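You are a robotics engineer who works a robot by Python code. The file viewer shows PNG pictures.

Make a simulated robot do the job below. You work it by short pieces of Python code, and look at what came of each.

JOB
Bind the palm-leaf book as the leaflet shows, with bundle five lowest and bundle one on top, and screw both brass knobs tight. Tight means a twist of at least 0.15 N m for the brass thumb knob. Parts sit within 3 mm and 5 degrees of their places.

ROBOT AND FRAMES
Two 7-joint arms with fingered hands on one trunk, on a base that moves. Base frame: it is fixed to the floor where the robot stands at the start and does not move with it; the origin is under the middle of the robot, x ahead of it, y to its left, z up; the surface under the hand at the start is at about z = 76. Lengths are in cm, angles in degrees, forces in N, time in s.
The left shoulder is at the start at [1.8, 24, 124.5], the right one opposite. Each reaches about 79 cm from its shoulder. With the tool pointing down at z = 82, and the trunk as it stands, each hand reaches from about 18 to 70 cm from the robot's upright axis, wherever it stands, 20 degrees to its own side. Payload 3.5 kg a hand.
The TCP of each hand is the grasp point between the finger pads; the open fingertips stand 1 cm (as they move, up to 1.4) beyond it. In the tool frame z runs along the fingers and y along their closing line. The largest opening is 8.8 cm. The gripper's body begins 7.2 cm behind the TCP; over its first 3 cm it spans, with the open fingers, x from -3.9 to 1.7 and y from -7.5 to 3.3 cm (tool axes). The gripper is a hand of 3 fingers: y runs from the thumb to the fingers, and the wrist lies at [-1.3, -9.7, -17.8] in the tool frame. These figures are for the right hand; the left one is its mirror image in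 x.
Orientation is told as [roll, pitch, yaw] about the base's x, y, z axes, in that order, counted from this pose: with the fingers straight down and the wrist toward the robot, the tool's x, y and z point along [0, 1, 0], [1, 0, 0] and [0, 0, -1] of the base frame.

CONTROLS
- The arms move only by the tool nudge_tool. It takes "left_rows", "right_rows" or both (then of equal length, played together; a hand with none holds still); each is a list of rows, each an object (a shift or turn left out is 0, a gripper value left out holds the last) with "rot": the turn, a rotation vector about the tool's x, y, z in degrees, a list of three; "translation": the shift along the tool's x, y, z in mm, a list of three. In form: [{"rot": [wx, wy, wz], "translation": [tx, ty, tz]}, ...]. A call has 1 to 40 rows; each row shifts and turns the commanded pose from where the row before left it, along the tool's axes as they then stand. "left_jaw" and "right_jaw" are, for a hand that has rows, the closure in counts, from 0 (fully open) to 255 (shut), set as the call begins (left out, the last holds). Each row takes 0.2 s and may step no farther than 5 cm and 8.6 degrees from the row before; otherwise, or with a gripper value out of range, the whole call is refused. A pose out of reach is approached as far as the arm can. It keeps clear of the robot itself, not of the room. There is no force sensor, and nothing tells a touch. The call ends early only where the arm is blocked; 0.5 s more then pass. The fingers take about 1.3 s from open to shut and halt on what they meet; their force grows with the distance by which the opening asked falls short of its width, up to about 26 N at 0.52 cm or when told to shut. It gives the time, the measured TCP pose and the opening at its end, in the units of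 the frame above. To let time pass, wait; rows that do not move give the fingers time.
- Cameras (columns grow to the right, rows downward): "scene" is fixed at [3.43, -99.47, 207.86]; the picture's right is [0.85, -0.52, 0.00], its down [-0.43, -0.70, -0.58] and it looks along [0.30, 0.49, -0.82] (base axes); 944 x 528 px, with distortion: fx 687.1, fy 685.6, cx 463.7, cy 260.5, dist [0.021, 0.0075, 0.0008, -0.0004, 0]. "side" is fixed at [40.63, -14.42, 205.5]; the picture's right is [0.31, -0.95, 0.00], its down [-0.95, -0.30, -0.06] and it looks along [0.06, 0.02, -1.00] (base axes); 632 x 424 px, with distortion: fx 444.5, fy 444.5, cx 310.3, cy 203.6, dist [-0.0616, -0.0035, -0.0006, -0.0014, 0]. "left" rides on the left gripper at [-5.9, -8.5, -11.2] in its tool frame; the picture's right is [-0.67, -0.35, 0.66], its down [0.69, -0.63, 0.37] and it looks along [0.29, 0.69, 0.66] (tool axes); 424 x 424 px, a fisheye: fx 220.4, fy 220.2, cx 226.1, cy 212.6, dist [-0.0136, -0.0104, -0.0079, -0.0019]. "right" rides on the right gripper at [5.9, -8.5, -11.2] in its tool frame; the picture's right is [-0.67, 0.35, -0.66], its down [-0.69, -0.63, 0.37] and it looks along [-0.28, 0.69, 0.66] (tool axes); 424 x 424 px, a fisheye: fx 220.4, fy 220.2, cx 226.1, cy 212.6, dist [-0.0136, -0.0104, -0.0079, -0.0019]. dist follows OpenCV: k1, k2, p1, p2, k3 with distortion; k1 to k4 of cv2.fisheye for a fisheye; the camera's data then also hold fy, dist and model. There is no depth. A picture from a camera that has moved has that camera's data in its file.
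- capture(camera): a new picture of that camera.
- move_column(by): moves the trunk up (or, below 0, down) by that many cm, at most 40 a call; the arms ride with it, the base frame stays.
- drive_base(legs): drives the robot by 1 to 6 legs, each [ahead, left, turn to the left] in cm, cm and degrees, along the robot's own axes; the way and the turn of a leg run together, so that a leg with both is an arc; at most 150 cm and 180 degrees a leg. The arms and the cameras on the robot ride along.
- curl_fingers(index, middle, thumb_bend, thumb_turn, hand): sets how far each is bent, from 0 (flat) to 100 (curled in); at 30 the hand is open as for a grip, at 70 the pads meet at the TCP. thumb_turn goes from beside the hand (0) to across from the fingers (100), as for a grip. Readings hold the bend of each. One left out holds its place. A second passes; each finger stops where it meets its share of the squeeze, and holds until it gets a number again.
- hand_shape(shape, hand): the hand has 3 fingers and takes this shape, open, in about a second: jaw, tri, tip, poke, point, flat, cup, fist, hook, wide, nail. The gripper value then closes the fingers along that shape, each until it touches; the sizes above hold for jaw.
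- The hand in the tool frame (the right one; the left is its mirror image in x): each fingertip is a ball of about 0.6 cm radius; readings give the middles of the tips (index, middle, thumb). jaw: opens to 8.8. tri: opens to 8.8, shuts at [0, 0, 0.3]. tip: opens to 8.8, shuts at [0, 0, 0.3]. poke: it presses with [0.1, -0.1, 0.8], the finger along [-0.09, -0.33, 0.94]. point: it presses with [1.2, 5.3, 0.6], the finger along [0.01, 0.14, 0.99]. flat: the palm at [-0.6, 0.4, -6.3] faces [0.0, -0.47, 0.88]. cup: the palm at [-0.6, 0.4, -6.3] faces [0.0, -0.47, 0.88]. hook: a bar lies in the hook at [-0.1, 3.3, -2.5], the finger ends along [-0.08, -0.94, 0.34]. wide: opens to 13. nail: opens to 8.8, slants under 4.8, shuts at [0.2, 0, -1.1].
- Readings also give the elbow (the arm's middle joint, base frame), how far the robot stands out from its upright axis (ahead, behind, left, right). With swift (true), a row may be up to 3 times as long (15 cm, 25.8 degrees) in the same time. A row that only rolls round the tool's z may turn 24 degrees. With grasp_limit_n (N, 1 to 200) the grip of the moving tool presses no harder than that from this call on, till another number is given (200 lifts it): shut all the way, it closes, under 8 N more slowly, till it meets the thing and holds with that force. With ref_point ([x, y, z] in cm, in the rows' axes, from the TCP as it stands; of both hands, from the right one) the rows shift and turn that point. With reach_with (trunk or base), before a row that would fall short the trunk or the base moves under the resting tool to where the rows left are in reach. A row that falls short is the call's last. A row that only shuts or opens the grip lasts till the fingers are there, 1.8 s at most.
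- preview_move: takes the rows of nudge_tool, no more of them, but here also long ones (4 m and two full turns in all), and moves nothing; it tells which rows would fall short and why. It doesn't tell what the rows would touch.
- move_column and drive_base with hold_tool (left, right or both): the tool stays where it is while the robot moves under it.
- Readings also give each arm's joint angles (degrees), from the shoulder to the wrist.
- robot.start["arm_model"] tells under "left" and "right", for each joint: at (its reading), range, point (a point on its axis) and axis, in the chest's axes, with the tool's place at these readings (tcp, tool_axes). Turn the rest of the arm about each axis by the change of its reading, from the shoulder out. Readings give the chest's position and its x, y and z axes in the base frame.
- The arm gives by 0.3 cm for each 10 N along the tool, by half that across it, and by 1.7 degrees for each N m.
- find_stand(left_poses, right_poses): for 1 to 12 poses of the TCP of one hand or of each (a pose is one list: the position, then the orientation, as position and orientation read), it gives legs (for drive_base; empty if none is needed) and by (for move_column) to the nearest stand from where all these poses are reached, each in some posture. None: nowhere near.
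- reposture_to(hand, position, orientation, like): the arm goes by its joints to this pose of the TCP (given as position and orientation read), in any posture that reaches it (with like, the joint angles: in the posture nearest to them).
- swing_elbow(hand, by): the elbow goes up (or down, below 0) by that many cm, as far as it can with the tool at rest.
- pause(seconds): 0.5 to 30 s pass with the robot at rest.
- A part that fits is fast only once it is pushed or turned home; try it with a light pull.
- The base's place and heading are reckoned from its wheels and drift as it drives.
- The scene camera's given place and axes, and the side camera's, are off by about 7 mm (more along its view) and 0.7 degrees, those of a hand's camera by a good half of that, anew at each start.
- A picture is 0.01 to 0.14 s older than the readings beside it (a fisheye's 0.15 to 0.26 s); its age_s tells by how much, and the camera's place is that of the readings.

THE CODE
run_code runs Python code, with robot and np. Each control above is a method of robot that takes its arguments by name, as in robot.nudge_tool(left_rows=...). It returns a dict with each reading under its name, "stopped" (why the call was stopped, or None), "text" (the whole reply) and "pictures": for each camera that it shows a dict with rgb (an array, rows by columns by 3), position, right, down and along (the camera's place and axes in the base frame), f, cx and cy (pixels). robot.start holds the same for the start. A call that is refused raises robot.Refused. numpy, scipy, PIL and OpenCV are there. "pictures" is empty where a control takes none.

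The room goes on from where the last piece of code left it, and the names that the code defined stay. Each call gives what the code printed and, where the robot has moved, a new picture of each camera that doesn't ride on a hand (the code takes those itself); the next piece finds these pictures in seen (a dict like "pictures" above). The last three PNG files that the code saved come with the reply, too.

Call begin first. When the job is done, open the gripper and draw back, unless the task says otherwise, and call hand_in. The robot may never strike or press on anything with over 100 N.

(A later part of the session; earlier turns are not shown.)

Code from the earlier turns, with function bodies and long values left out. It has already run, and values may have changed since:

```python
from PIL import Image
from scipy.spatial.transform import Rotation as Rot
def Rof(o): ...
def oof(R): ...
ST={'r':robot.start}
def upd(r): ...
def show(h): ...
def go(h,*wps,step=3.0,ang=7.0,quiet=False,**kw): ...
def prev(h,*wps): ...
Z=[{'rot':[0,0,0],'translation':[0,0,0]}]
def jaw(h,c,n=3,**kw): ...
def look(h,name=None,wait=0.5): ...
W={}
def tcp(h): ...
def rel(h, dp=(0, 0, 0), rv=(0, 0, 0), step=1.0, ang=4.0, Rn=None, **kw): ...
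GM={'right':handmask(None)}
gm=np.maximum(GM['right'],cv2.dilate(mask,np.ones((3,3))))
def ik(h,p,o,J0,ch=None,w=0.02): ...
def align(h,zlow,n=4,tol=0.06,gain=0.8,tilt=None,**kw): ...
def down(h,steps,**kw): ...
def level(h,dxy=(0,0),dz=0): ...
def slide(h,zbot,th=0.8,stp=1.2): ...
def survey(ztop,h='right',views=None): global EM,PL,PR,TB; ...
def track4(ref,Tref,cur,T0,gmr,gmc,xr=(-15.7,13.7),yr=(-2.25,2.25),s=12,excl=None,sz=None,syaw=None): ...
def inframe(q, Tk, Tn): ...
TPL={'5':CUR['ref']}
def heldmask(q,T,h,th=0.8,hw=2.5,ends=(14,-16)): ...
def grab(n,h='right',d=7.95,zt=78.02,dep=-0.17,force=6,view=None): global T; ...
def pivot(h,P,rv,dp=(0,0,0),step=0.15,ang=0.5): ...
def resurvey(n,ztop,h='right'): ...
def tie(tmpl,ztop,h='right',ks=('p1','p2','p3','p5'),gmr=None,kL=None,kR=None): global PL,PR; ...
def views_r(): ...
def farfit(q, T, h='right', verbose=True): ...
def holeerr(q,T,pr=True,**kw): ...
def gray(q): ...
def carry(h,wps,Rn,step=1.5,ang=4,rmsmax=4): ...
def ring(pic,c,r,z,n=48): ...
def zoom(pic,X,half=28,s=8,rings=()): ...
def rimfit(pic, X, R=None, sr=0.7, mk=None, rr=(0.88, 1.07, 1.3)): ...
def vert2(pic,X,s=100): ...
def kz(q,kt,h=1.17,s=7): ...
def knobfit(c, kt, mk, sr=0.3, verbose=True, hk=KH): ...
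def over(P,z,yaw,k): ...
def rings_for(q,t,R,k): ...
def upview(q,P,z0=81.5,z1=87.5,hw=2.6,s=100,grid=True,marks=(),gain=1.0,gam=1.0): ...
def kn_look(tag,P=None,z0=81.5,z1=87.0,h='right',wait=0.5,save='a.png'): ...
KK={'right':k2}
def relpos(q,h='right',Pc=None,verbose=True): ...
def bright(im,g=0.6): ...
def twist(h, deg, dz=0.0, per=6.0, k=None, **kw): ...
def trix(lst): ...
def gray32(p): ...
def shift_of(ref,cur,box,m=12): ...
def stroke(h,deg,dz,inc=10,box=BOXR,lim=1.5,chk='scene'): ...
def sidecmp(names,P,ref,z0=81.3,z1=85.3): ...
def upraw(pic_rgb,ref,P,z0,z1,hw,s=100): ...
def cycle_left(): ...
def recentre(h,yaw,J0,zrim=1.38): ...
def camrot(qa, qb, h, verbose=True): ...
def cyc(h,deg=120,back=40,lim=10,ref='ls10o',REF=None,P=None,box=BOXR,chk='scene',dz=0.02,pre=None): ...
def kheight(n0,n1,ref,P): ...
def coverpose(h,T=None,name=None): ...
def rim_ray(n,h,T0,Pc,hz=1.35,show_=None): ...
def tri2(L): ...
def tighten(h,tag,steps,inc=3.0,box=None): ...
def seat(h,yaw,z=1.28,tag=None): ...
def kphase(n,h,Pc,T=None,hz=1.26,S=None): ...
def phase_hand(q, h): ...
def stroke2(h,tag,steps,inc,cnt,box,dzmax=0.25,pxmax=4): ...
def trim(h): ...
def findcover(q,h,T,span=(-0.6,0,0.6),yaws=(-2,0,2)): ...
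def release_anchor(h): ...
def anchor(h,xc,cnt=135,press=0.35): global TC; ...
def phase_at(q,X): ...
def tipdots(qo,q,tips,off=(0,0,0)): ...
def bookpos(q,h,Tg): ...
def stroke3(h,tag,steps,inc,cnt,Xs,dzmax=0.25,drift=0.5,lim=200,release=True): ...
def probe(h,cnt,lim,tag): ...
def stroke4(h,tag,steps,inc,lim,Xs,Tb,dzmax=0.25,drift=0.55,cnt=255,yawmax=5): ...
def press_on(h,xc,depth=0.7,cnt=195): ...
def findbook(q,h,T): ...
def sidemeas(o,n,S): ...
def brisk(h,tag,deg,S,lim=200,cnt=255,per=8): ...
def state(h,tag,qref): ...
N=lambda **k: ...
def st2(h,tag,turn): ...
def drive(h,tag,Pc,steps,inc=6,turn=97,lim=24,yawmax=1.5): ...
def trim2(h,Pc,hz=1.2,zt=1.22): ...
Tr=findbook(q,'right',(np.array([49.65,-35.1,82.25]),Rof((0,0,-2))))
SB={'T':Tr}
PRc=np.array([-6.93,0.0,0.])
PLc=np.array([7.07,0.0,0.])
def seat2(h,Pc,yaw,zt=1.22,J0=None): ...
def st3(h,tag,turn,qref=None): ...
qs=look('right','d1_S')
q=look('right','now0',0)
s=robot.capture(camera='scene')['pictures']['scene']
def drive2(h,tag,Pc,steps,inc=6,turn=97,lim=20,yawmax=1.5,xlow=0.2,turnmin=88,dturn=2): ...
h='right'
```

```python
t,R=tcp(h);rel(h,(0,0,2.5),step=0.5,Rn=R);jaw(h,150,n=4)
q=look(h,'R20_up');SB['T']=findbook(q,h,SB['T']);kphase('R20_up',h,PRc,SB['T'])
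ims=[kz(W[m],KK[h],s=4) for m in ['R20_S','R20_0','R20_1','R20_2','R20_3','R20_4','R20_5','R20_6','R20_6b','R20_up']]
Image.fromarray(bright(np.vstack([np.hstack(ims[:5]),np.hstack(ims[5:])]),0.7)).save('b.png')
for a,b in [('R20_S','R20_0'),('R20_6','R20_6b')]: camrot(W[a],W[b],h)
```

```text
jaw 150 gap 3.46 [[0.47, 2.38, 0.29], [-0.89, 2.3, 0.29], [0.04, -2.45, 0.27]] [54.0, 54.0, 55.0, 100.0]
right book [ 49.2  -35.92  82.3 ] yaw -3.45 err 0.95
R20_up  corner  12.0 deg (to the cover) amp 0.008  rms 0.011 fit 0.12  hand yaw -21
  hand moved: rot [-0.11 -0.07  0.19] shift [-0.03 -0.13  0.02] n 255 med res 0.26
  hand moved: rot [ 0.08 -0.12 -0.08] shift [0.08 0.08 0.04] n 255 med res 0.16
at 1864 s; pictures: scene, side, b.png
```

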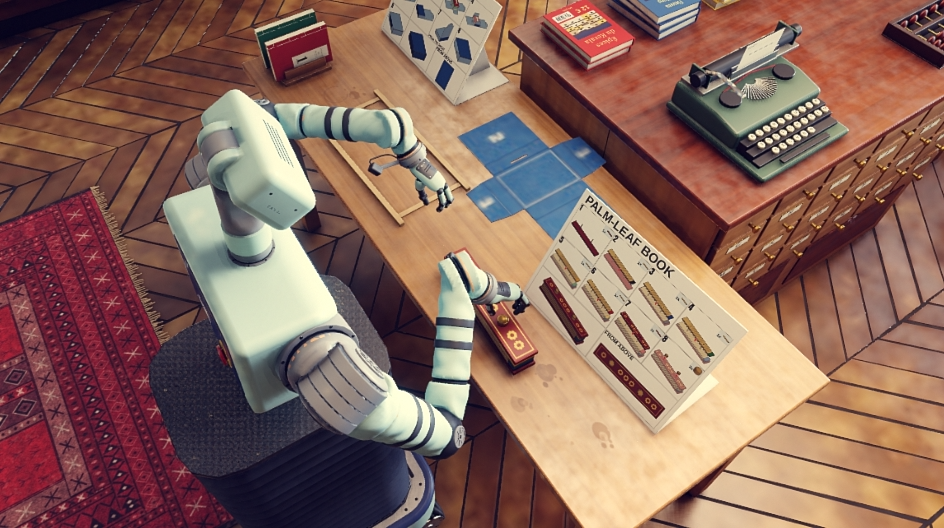

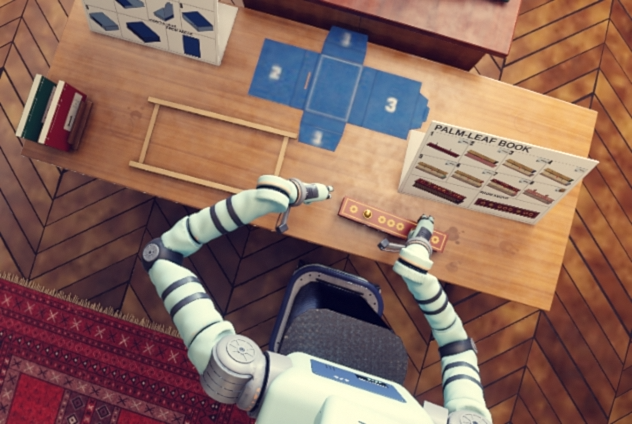

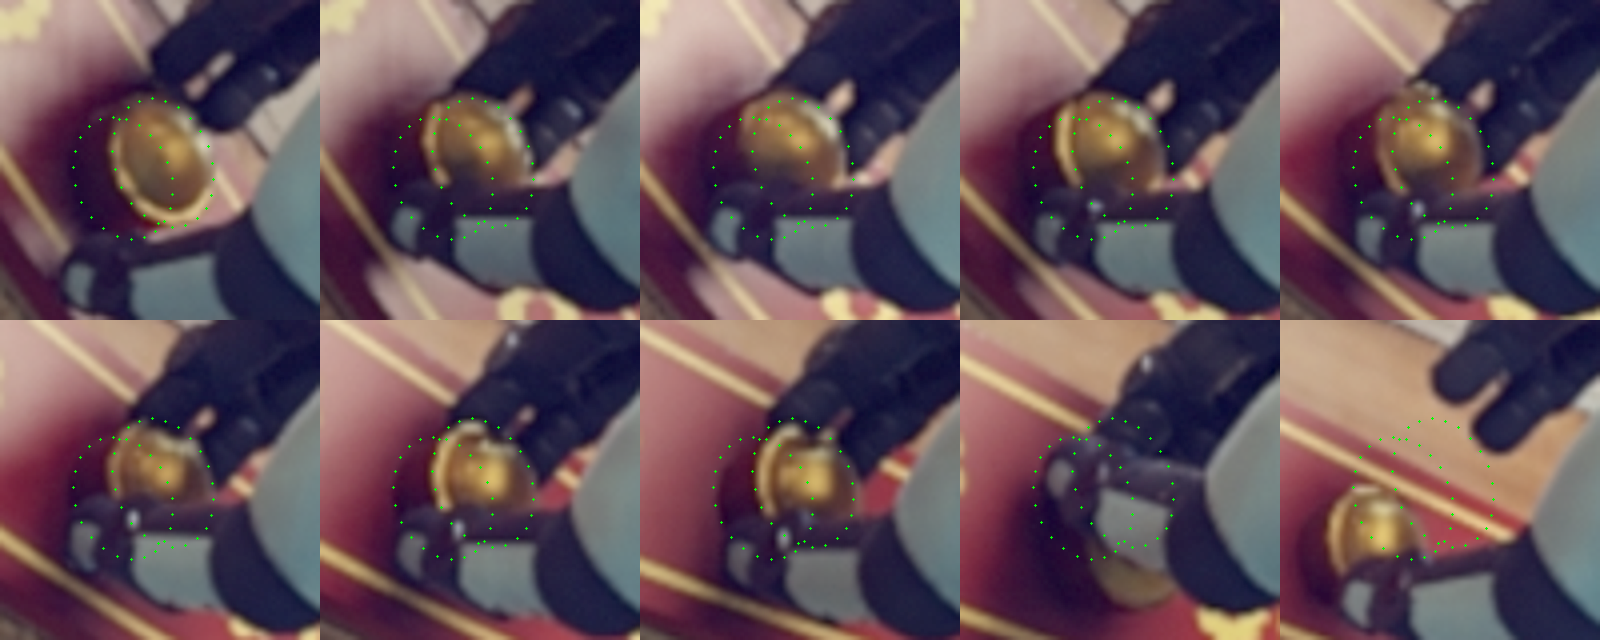

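```python
def tips(h): return np.array(ST['r'][h+'_fingertips'])
def st4(h,tag,turn,qref=None,pic=True):
    q=look(h,tag,0.5 if pic else 0);tp=tips(h);t,R=q['tcp'];s=''
    if pic:
        Tk,dx,err=track4(*TPL['c'],q,SB['T'],gm,GM[h]);SB['T']=Tk;k=phase_hand(q,h)
        s='corner %4.1f (%.3f) book %s %.2f'%((k[0]-oof(Tk[1])[2])%30,k[2],Tk[0][:2].round(2),oof(Tk[1])[2])
    if qref is not None: s+=' rot %s'%camrot(qref,q,h,verbose=False).round(2)
    print('%-7s'%tag,'turn %.1f'%turn,'th',tp[2],'defl %.2f'%(0.11*(100-turn)-tp[2,0]),'d %.2f'%(tp[:2,1].mean()-tp[2,1]),'i',tp[0,:2],'m',tp[1,:2],'z %.2f yaw %.1f'%(t[2],oof(R)[2]),s)
    return tp,t
def grab(h,tag,Pc,lim):
    qs=look(h,tag+'_S');p0=kphase(tag+'_S',h,Pc,SB['T']);z0=qs['tcp'][0][2]
    N(**{h+'_rows':Z*2,h+'_jaw':175},grasp_limit_n=7);N(**{h+'_rows':Z*5,h+'_jaw':212})
    tp=tips(h);d0=tp[:2,1].mean()-tp[2,1];ok=2.75<d0<3.28 and ST['r'][h+'_position'][2]-z0<0.35
    if ok: N(**{h+'_rows':Z*4,h+'_jaw':255},grasp_limit_n=lim)
    print('first touch %.2f'%d0,'ok' if ok else 'BAD')
    SB.update(z0=z0,p0=p0,b0=SB['T'][0].copy(),y0=oof(SB['T'][1])[2],turn=100,n=0,tag=tag)
    st4(h,tag+'_0',100);return ok
def why(h,tp,t,yawmax=2.0):
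    w=[]
    if t[2]-SB['z0']>0.3: w.append('rose')
    if tp[:2,1].mean()-tp[2,1]<2.55: w.append('dist')
    if tp[0,0]>0.9: w.append('index')
    if tp[2,0]>0.55 or tp[2,0]<-0.6: w.append('thumb')
    if abs(oof(SB['T'][1])[2]-SB['y0'])>yawmax: w.append('book yaw')
    if np.linalg.norm((SB['T'][0]-SB['b0'])[:2])>0.6: w.append('book shift')
    return w
def servo(h,nmax,xs=-0.05,inc=4,dturn=1,turnmin=85,yawend=-30,**kw):
    tp=tips(h);t=tcp(h)[0]
    for i in range(nmax):
        if tp[2,0]>xs or SB['turn']<=turnmin:
            if ST['r'][h+'_orientation'][2]-inc<yawend: print('end of stroke');return 'end'
            twist(h,inc,0,per=2)
        else:
            SB['turn']-=dturn;upd(robot.curl_fingers(hand=h,thumb_turn=SB['turn']))
        SB['n']+=1;tp,t=st4(h,SB['tag']+'_%d'%SB['n'],SB['turn'])
        w=why(h,tp,t,**kw)
        if w: print('stop',w);return 'stop'
    return 'more'
def letgo(h,Pc):
    tag=SB['tag'];qa=look(h,tag+'_A');N(**{h+'_rows':Z*4,h+'_jaw':150});qb=look(h,tag+'_B');x=camrot(qa,qb,h)
    p1=kphase(tag+'_B',h,Pc,SB['T']);print('knob turned %.1f mod 30'%((SB['p0']-p1)%30),' spring-back %.2f deg ~ %.2f N m'%(-x[2],-x[2]/1.7))
    Image.fromarray(bright(np.hstack([kz(W[tag+m],KK[h],s=4) for m in ['_S','_0','_A','_B']]),0.7)).save('b.png')
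t,R=tcp(h);rel(h,(0,0,2.0),step=0.7,Rn=R)
seat2(h,PRc,25,zt=1.27,J0=[21,8,-24,106,41,-94,31])
if grab(h,'R21',PRc,12): servo(h,8)
```

```text
jaw 140 gap 3.9 [[0.45, 2.56, 0.27], [-0.93, 2.42, 0.3], [-0.04, -2.71, 0.34]] [53.0, 53.0, 52.0, 100.0]
trim [-0.03 -0.05 -0.18] fit 0.66 knob in cover [-6.92 -0.02 -1.2 ] tcp z 83.66
trim [ 0.02  0.02 -0.02] fit 0.65 knob in cover [-6.92 -0.05 -1.2 ] tcp z 83.48
right t 1872.4 [48.77, -42.68, 83.34] [0.2, 0.0, 24.9] gap 3.9 J [16.4, 14.2, -23.5, 113.4, 42.6, -95.3, 37.5] elb [17.58, -62.47, 91.03]
R21_S   corner  15.2 deg (to the cover) amp 0.010  rms 0.013 fit 0.65  hand yaw 25
first touch 3.10 ok
R21_0   turn 100.0 th [ 0.09 -1.57  0.14] defl -0.09 d 3.03 i [0.49 1.47] m [-0.82  1.44] z 83.48 yaw 25.1 corner 16.4 (0.003) book [ 49.33 -36.  ] -3.37
R21_1   turn 100.0 th [-0.1  -1.49  0.15] defl 0.10 d 2.95 i [0.49 1.47] m [-0.82  1.44] z 83.43 yaw 21.0 corner 14.8 (0.011) book [ 49.31 -36.01] -3.41
R21_2   turn 99.0 th [ 0.26 -1.57  0.21] defl -0.15 d 3.00 i [0.56 1.5 ] m [-0.89  1.36] z 83.41 yaw 21.1 corner  6.3 (0.006) book [ 49.24 -36.02] -3.37
R21_3   turn 99.0 th [ 0.19 -1.47  0.18] defl -0.08 d 2.90 i [0.56 1.5 ] m [-0.89  1.36] z 83.39 yaw 17.2 corner  6.2 (0.007) book [ 49.32 -36.01] -3.40
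R21_4   turn 99.0 th [ 0.21 -1.64  0.19] defl -0.10 d 3.01 i [0.52 1.48] m [-0.91  1.26] z 83.44 yaw 13.3 corner  6.7 (0.006) book [ 49.24 -35.97] -3.39
R21_5   turn 99.0 th [ 0.26 -1.47  0.2 ] defl -0.15 d 2.85 i [0.54 1.5 ] m [-0.91  1.26] z 83.45 yaw 9.1 corner  0.2 (0.013) book [ 49.27 -35.92] -3.55
R21_6   turn 99.0 th [ 0.1  -1.49  0.23] defl 0.01 d 2.93 i [0.54 1.5 ] m [-0.88  1.38] z 83.48 yaw 5.0 corner  4.9 (0.004) book [ 49.51 -35.91] -3.52
R21_7   turn 99.0 th [ 0.05 -1.53  0.25] defl 0.06 d 2.97 i [0.54 1.5 ] m [-0.88  1.38] z 83.38 yaw 1.2 corner 18.3 (0.011) book [ 49.33 -35.9 ] -3.52
R21_8   turn 99.0 th [ 0.05 -1.53  0.25] defl 0.06 d 2.97 i [0.54 1.5 ] m [-0.88  1.38] z 83.24 yaw -2.9 corner  8.9 (0.006) book [ 49.32 -35.9 ] -3.58
at 1887 s; pictures: scene, side
```

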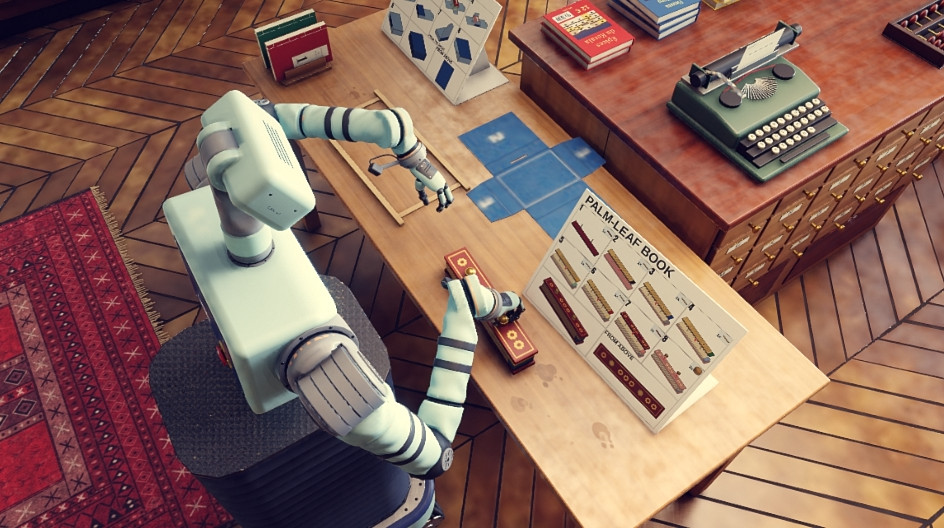

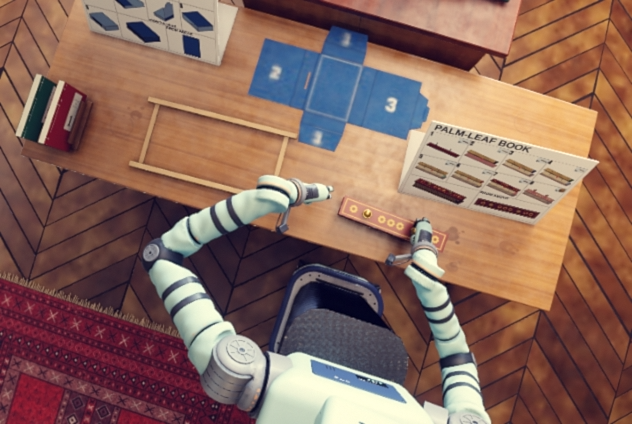

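```python
servo(h,4,xs=-1)
letgo(h,PRc)
```

```text
R21_9   turn 99.0 th [ 0.61 -1.38  0.18] defl -0.50 d 2.77 i [0.55 1.41] m [-0.88  1.38] z 83.46 yaw -6.6 corner  2.6 (0.010) book [ 49.36 -35.87] -3.37
stop ['thumb']
  hand moved: rot [ 0.   -0.06 -0.07] shift [ 0.03 -0.05  0.  ] n 247 med res 0.17
R21_B   corner  19.4 deg (to the cover) amp 0.008  rms 0.015 fit 0.10  hand yaw -7
knob turned 25.8 mod 30  spring-back 0.07 deg ~ 0.04 N m
at 1892 s; pictures: scene, side, b.png
```

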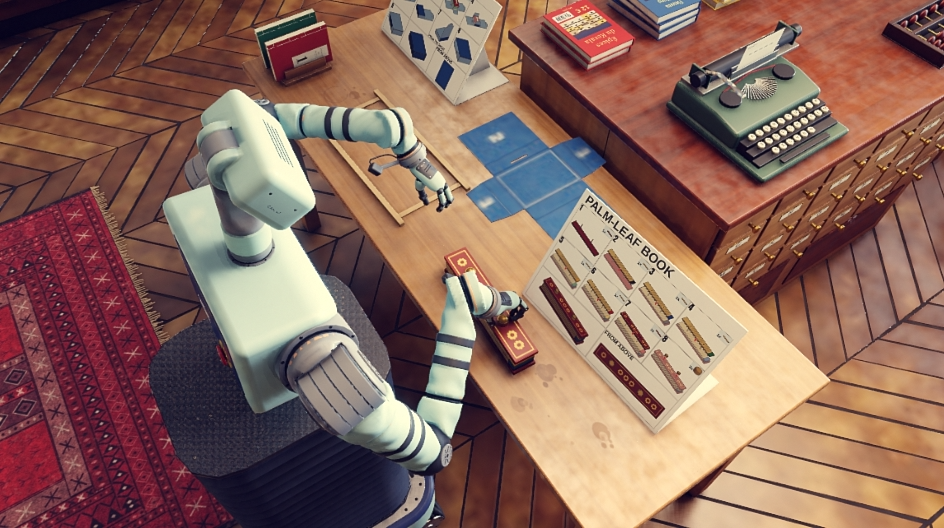

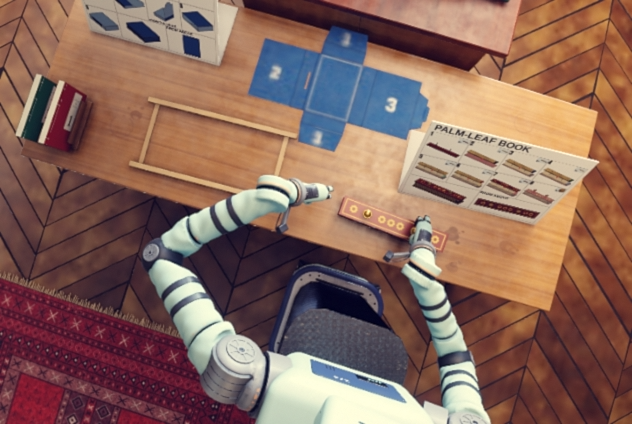

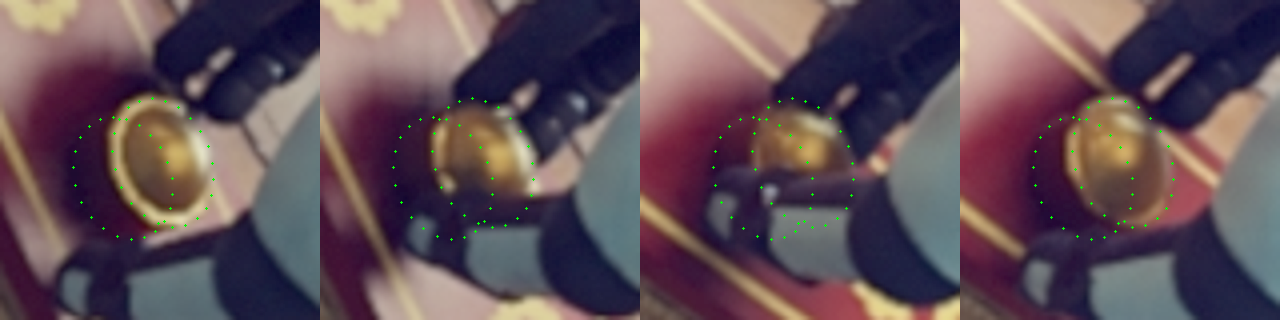

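```python
twist(h,-31.5,0,per=5);trim2(h,PRc,zt=1.25);trim2(h,PRc,zt=1.25)
def short(h,tag,Pc,lim,deg=12,turn=100,cnt=255):
    qs=look(h,tag+'_S');p0=kphase(tag+'_S',h,Pc,SB['T']);z0=qs['tcp'][0][2]
    N(**{h+'_rows':Z*2,h+'_jaw':175},grasp_limit_n=7);N(**{h+'_rows':Z*5,h+'_jaw':212})
    if lim>7: N(**{h+'_rows':Z*4,h+'_jaw':cnt},grasp_limit_n=lim)
    if turn<100: upd(robot.curl_fingers(hand=h,thumb_turn=turn))
    tp,t=st4(h,tag+'_0',turn,qref=qs)
    twist(h,deg,0,per=2);tp,t=st4(h,tag+'_A',turn)
    N(**{h+'_rows':Z*4,h+'_jaw':150});qb=look(h,tag+'_B');x=camrot(W[tag+'_A'],qb,h)
    twist(h,-deg,0,per=4);look(h,tag+'_E');p1=kphase(tag+'_E',h,Pc,SB['T'])
    print('==> limit',lim,'hand',deg,'knob %.1f'%((p0-p1+8)%30-8),'spring-back %.2f'%-x[2])
short(h,'R22',PRc,7);short(h,'R23',PRc,12)
Image.fromarray(bright(np.hstack([kz(W[m],KK[h],s=6) for m in ['R22_S','R22_E','R23_E']]),0.8)).save('b.png')
```

```text
trim [ 0.09  0.05 -0.04] fit 0.55 knob in cover [-6.94 -0.05 -1.2 ] tcp z 83.37
trim [-0.03  0.06  0.05] fit 0.56 knob in cover [-6.92 -0.05 -1.2 ] tcp z 83.48
R22_S   corner  10.9 deg (to the cover) amp 0.009  rms 0.012 fit 0.55  hand yaw 24
R22_0   turn 100.0 th [ 0.   -1.56  0.19] defl 0.00 d 3.10 i [0.54 1.55] m [-0.97  1.52] z 83.52 yaw 24.0 corner 13.8 (0.008) book [ 49.41 -35.87] -3.53 rot [-0.01  0.   -0.02 -0.    0.01 -0.01]
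R22_A   turn 100.0 th [-0.09 -1.61  0.14] defl 0.09 d 3.06 i [0.57 1.58] m [-0.96  1.32] z 83.37 yaw 12.4 corner  5.8 (0.014) book [ 49.38 -35.86] -3.45
  hand moved: rot [-0.02 -0.01 -0.03] shift [ 0.04  0.02 -0.03] n 251 med res 0.08
R22_E   corner  12.9 deg (to the cover) amp 0.009  rms 0.011 fit 0.68  hand yaw 24
==> limit 7 hand 12 knob -2.1 spring-back 0.03
R23_S   corner  12.7 deg (to the cover) amp 0.009  rms 0.011 fit 0.63  hand yaw 24
R23_0   turn 100.0 th [ 0.   -1.65  0.17] defl 0.00 d 3.17 i [0.65 1.52] m [-0.83  1.52] z 83.50 yaw 24.1 corner 15.4 (0.006) book [ 49.47 -35.95] -3.52 rot [-0.01  0.    0.01 -0.08  0.01 -0.03]
R23_A   turn 100.0 th [-0.07 -1.52  0.21] defl 0.07 d 2.98 i [0.65 1.52] m [-0.84  1.4 ] z 83.49 yaw 12.5 corner  6.2 (0.013) book [ 49.42 -35.88] -3.40
  hand moved: rot [-0.03  0.   -0.05] shift [0.02 0.   0.03] n 227 med res 0.10
R23_E   corner  14.3 deg (to the cover) amp 0.006  rms 0.010 fit 0.64  hand yaw 24
==> limit 12 hand 12 knob -1.6 spring-back 0.05
at 1916 s; pictures: scene, side, b.png
```

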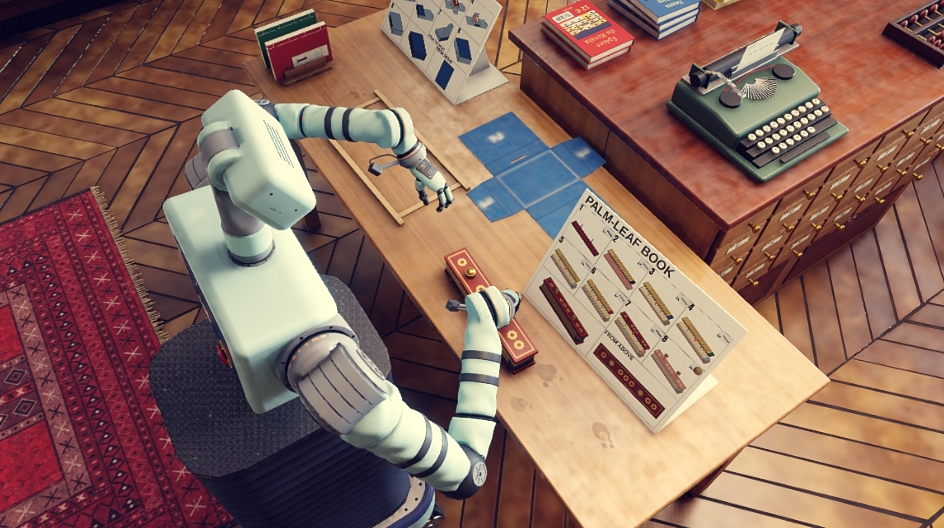

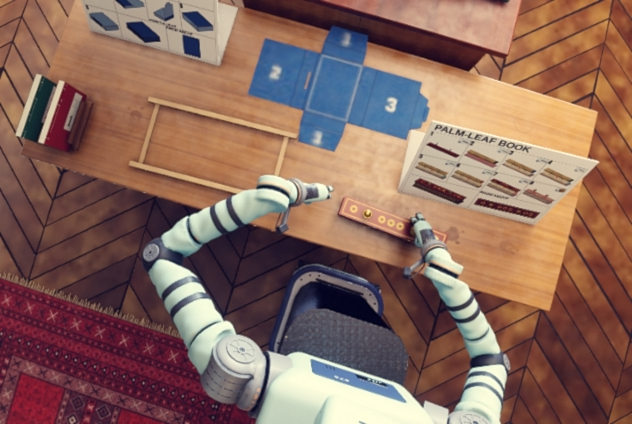

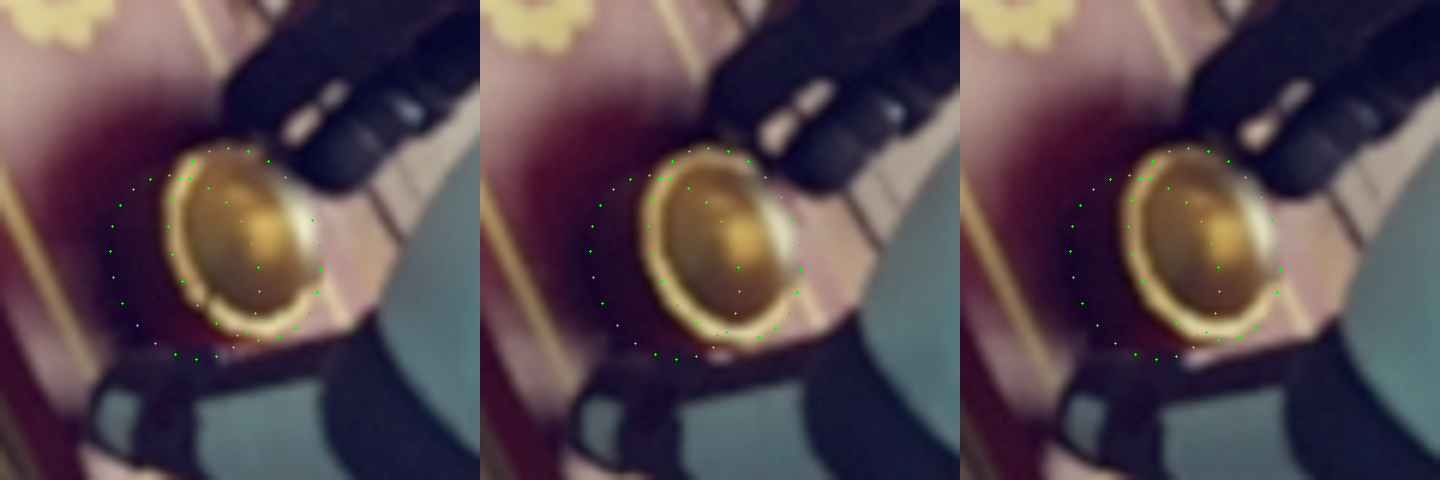

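```python
t,R=tcp(h);rel(h,(0,0,8.0),step=1.0,Rn=R)
ims=[]
for shp in ['tip','tri']:
    r=upd(robot.hand_shape(shape=shp,hand=h));print(shp,r[h+'_finger_gap'],r[h+'_fingertips'],r[h+'_bend'])
    for c in (140,180,215):
        jaw(h,c,n=3,grasp_limit_n=10)
        if c==180: ims.append(np.asarray(look(h)['rgb']))
Image.fromarray(np.hstack(ims)).resize((1696,848),Image.LANCZOS).save('a.png')
for j in robot.start['arm_model']['right']['joints'] if 'joints' in robot.start['arm_model']['right'] else [robot.start['arm_model']['right']]: print(j)
```

```text
tip 7.71 [[0.07, 5.0, 0.19], [-0.83, -0.33, -3.6], [0.01, -4.93, 0.16]] [30.0, 90.0, 35.0, 98.0]
jaw 140 gap 3.95 [[0.02, 2.47, 0.31], [-0.71, -0.27, -3.93], [-0.06, -2.62, 0.15]] [52.0, 93.0, 52.0, 100.0]
jaw 180 gap 2.65 [[0.01, 1.76, 0.33], [-0.67, -0.2, -3.96], [-0.13, -1.91, 0.26]] [59.0, 93.0, 59.0, 100.0]
jaw 215 gap 1.21 [[-0.1, 1.3, 0.37], [-0.65, -0.33, -3.92], [-0.07, -1.26, 0.25]] [62.0, 93.0, 64.0, 100.0]
tri 8.36 [[0.65, 4.7, 0.35], [-0.78, 4.45, 0.47], [-0.02, -4.94, 0.23]] [33.0, 34.0, 33.0, 97.0]
jaw 140 gap 3.96 [[0.69, 2.61, 0.35], [-0.69, 2.49, 0.33], [-0.02, -2.8, 0.2]] [52.0, 52.0, 51.0, 100.0]
jaw 180 gap 2.67 [[0.69, 1.91, 0.31], [-0.69, 1.87, 0.27], [-0.04, -1.92, 0.24]] [58.0, 59.0, 58.0, 100.0]
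jaw 215 gap 1.22 [[0.71, 1.21, 0.36], [-0.69, 1.32, 0.44], [-0.03, -1.26, 0.27]] [64.0, 64.0, 64.0, 100.0]
{'at': [23.11, -5.58, 11.01, 134.54, 60.4, -154.96, 57.35], 'range': [[-66.0, 170.0], [-23.0, 147.0], [-147.0, 147.0], [2.0, 144.0], [-164.0, 164.0], [-164.0, 164.0], [-172.0, 172.0]], 'point': [[3.88, -17.45, 0.09], [4.66, -24.14, 0.24], [7.94, -23.05, -8.11], [18.27, -20.73, -26.56], [24.65, -21.9, -19.49], [32.61, -24.57, -1.96], [36.14, -24.57, -6.18]], 'axis': [[-0.0002, -0.9557, 0.2944], [-0.9194, -0.1156, -0.376], [0.3628, 0.1203, -0.9241], [-0.0263, -0.9899, -0.1392], [0.4094, -0.1377, 0.9019], [0.8802, -0.4672, 0.0837], [0.6416, 0.0008, -0.767]], 'slides': [False, False, False, False, False, False, False], 'tcp': [43.19, -23.29, -19.22], 'tool_axes': [[-0.0001, 1.0, 0.001], [0.9987, 0.0001, 0.0508], [0.0508, 0.001, -0.9987]]}
at 1930 s; pictures: scene, side, a.png
```

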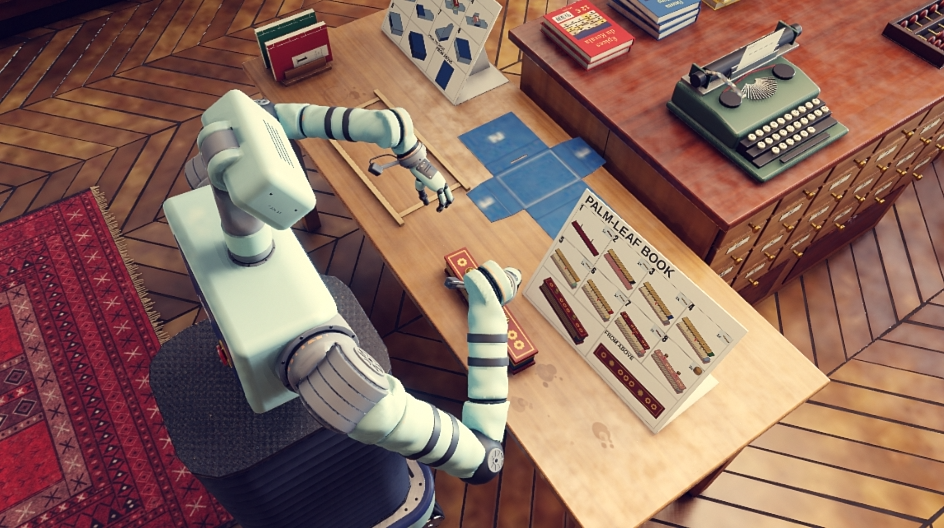

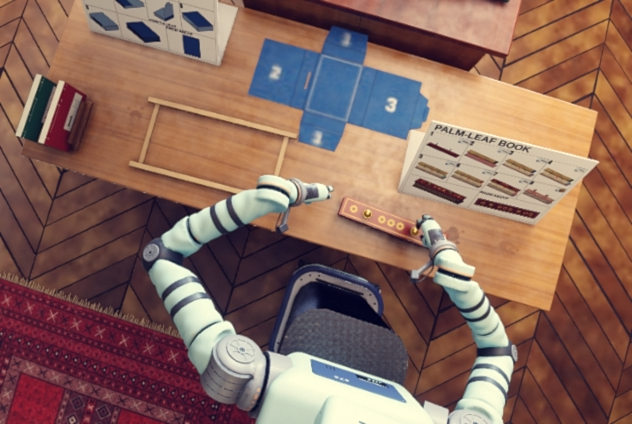

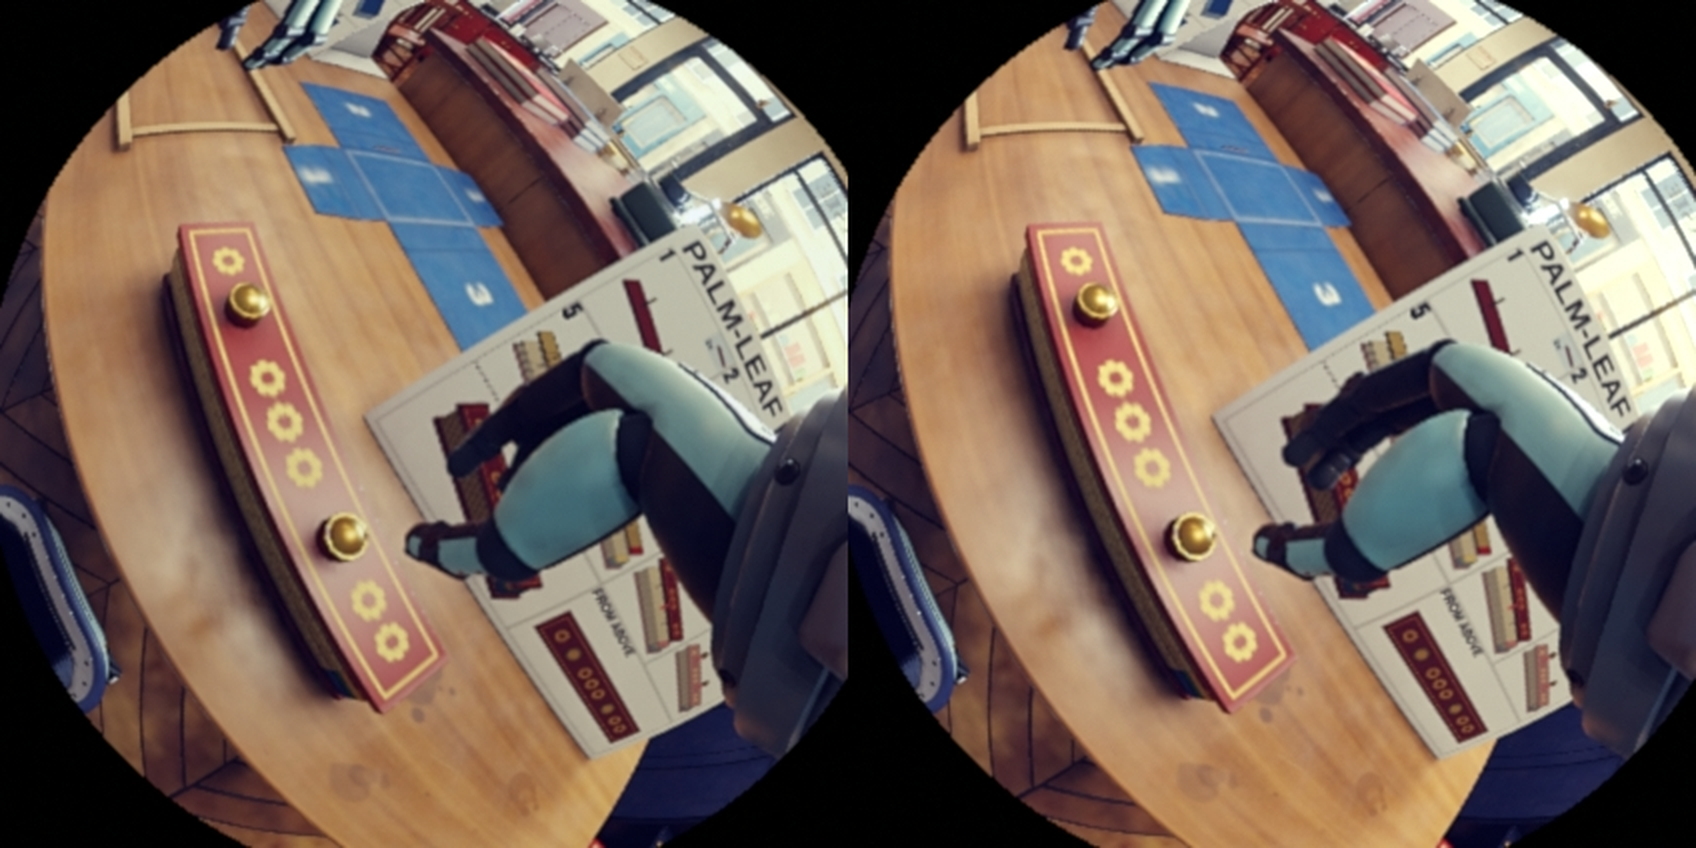

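```python
upd(robot.hand_shape(shape='tip',hand=h));jaw(h,130,n=4)
Pk=SB['T'][0]+SB['T'][1]@PRc;print('knob',Pk.round(2))
J=ST['r']['right_joint angles']
for yw in (20,10,0,-10,-20,-30):
    print(yw,ik(h,Pk+[0,0,0.9],(60,0,yw),J))
prev(h,((Pk[0],Pk[1]-1,90),(30,0,10)),((Pk[0],Pk[1]-1,88),(60,0,5)))
```

```text
jaw 130 gap 4.22 [[0.09, 2.75, 0.36], [-0.66, -0.28, -3.85], [-0.06, -2.84, 0.25]] [50.0, 93.0, 51.0, 100.0]
knob [ 49.01 -42.79  82.37]
20 (array([ 14.,  10.,   1.,  88.,  97., -85.,  22.]), 0.0, array([ 17., -62.,  91.]))
10 (array([  9.,   9.,  -1.,  95.,  88., -74.,  25.]), 0.0, array([ 14., -61.,  90.]))
0 (array([  4.,   9.,  -4., 101.,  77., -62.,  30.]), 0.0, array([ 11., -62.,  90.]))
-10 (array([ -1.,  11., -10., 106.,  62., -49.,  40.]), 0.0, array([  8., -62.,  90.]))
-20 (array([ -5.,   7., -12., 110.,  44., -43.,  52.]), 0.0, array([  6., -60.,  89.]))
-30 (array([ -9.,  -1., -12., 112.,  26., -40.,  60.]), 0.0, array([  4., -56.,  90.]))
every row is in reach
right fingertips at the last pose, as now bent (base frame): [[51.6, -43.2, 88.0], [49.0, -47.5, 89.4], [46.1, -43.7, 87.9]]
at 1933 s; pictures: scene, side
```

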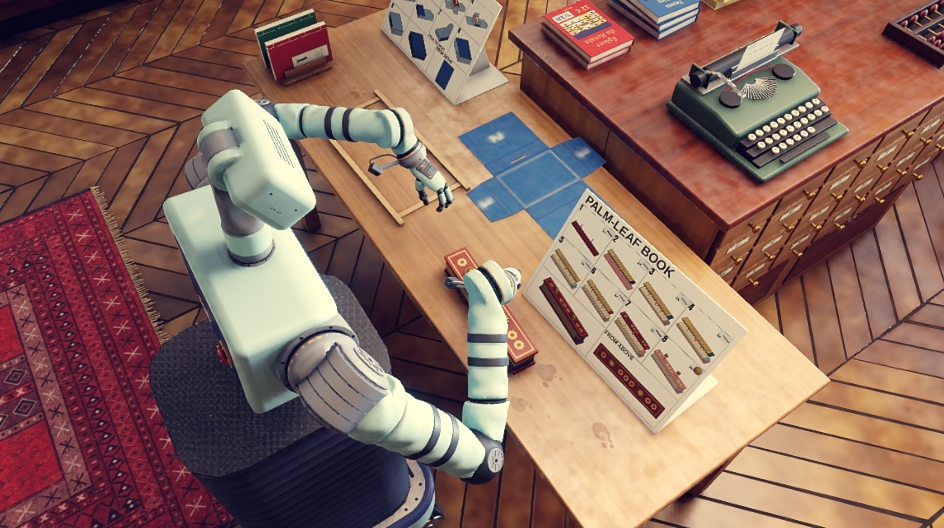

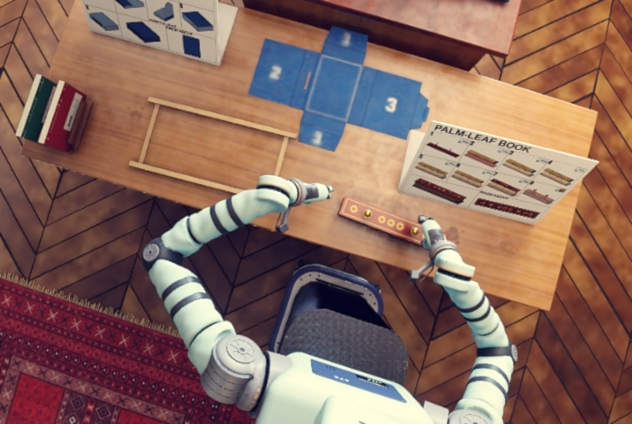

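```python
go(h,((Pk[0],Pk[1]-1,90),(30,0,10)),((Pk[0],Pk[1]-0.3,88),(60,0,7)),step=1.5,ang=5)
q=look(h,'L0');ql=look('left','L0l',0)
Image.fromarray(np.hstack([np.asarray(q['rgb']),np.asarray(ql['rgb'])])).resize((1696,848),Image.LANCZOS).save('a.png')
Tk=findbook(q,h,SB['T']);print(q['tcp'][0].round(2),oof(q['tcp'][1]))
```

```text
right t 1936.9 [48.8, -42.99, 88.21] [60.0, 0.0, 7.2] gap 4.22 J [8.6, 21.8, -9.7, 106.4, 85.4, -63.1, 38.9] elb [13.45, -67.23, 91.54]
right book [ 49.34 -36.01  82.26] yaw -3.39 err 0.65
[ 48.94 -43.06  88.22] [59.98  0.02  7.04]
at 1937 s; pictures: scene, side, a.png
```

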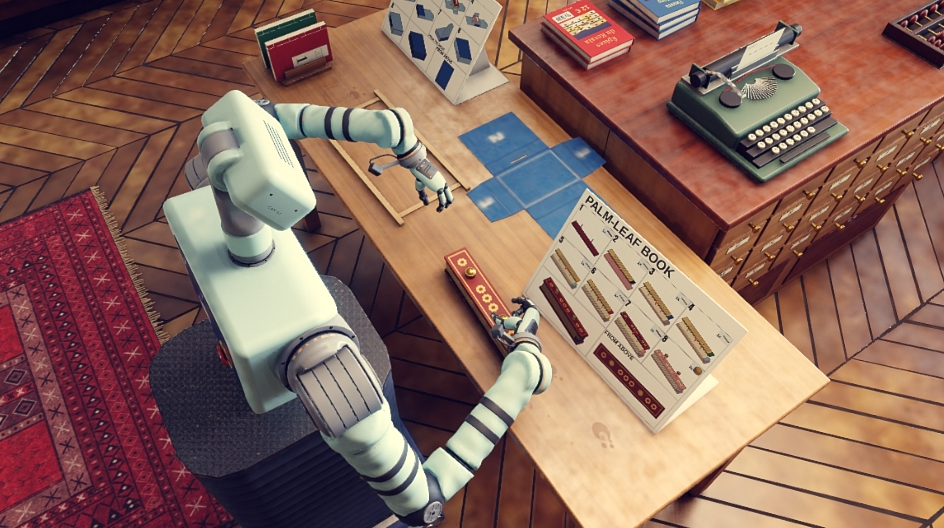

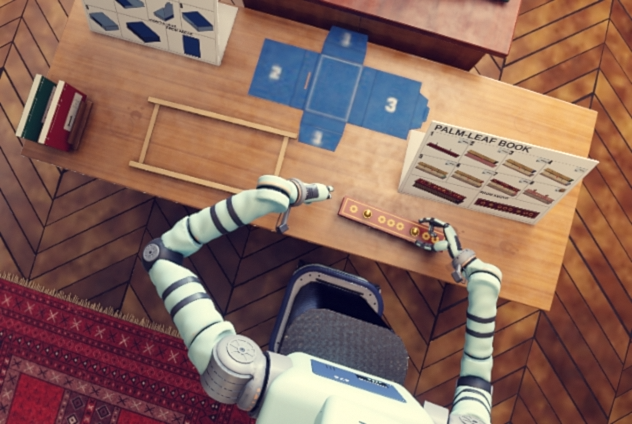

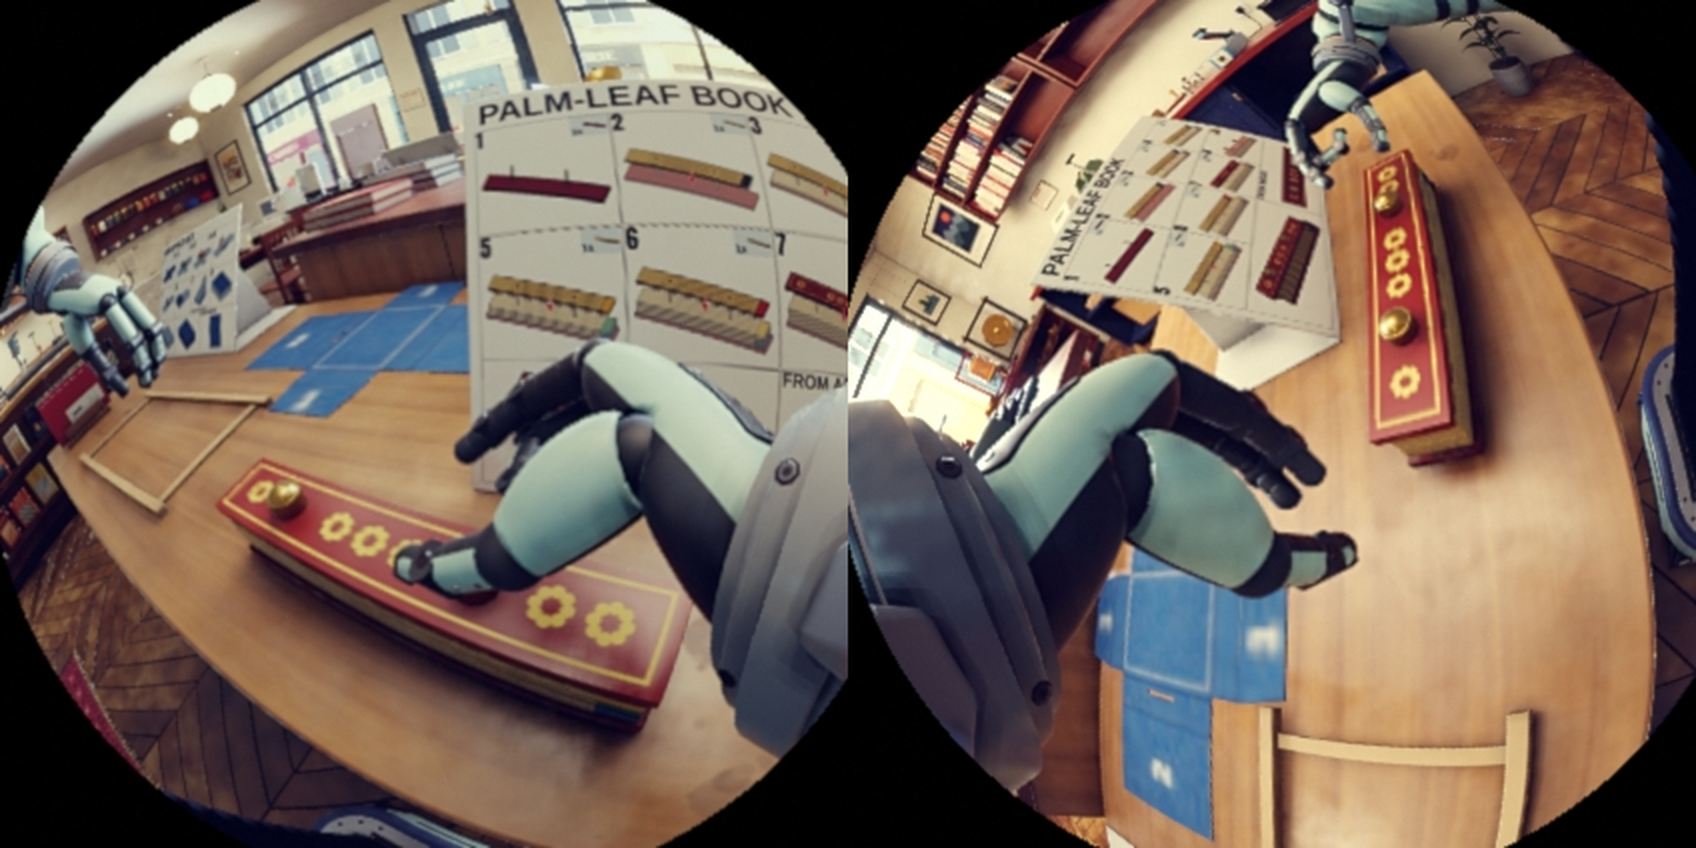

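```python
KT=np.array([0,-0.05,0.28])
def trim3(h,Pc,ht,Rg=None,back=0.0,tol=0.05,step=0.3):
    q=look(h,'tr');Tk,dx,err=track4(*TPL['c'],q,SB['T'],gm,GM[h]);SB['T']=Tk
    P=Tk[0]+Tk[1]@Pc;X,sc=rimfit(q,P+[0,0,1.22],sr=0.4);t,R=q['tcp']
    Xc=Tk[1].T@(X-Tk[0])
    fw=R[:,2]*[1,1,0];fw/=np.linalg.norm(fw)
    e=P+[0,0,ht]+fw*back-(t+R@KT)
    rv=np.zeros(3) if Rg is None else np.degrees(Rot.from_matrix(Rg@R.T).as_rotvec())
    print('trim',e.round(2),'rv',rv.round(1),'fit %.2f'%sc,'rim in cover',Xc.round(2),'book',Tk[0].round(2),'%.2f'%oof(Tk[1])[2],'err %.2f'%err,'tips',tips(h).tolist())
    if np.linalg.norm(e)>tol or np.linalg.norm(rv)>0.5: rel(h,e,rv,step=step,Rn=R)
SB['T']=Tk
trim3(h,PRc,2.2,step=0.7);trim3(h,PRc,1.3);trim3(h,PRc,0.9,step=0.15);trim3(h,PRc,0.85,step=0.15)
q=look(h,'L1');ql=look('left','L1l',0);t,R=q['tcp'];print('tips mid',(t+R@KT).round(2));show(h)
Pk=SB['T'][0]+SB['T'][1]@PRc
Image.fromarray(bright(np.hstack([zoom(q,Pk+[0,0,1],half=70,s=6,rings=[ring(q,Pk,1.2,Pk[2]+1.22,24)]),zoom(ql,Pk+[0,0,1],half=35,s=12,rings=[])]),0.7)).save('a.png')
```

```text
trim [ 0.08 -0.09 -3.62] rv [0. 0. 0.] fit 0.02 rim in cover [-7.3   0.13 -1.22] book [ 49.35 -36.    82.25] -3.38 err 0.66 tips [[0.09, 2.75, 0.36], [-0.66, -0.28, -3.85], [-0.06, -2.84, 0.25]]
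trim [ 0.02 -0.07 -0.85] rv [0. 0. 0.] fit 0.36 rim in cover [-6.89 -0.09 -1.22] book [ 49.34 -35.91  82.38] -3.48 err 0.78 tips [[0.09, 2.75, 0.36], [-0.66, -0.28, -3.85], [-0.06, -2.84, 0.25]]
trim [-0.13  0.03 -0.39] rv [0. 0. 0.] fit 0.29 rim in cover [-6.88 -0.04 -1.22] book [ 49.34 -35.92  82.19] -3.34 err 0.82 tips [[0.09, 2.75, 0.36], [-0.66, -0.28, -3.85], [-0.06, -2.84, 0.25]]
trim [-0.03 -0.05 -0.09] rv [0. 0. 0.] fit 0.34 rim in cover [-6.88  0.02 -1.22] book [ 49.3  -35.94  82.23] -3.41 err 0.82 tips [[0.09, 2.75, 0.36], [-0.66, -0.28, -3.85], [-0.06, -2.84, 0.25]]
tips mid [ 48.8  -42.95  83.11]
right t 1943.5 [48.78, -43.04, 83.08] [59.9, 0.0, 7.1] gap 4.22 J [7.3, 18.5, -9.5, 97.7, 88.1, -60.3, 26.5] elb [12.85, -65.66, 90.97]
at 1944 s; pictures: scene, side, a.png
```

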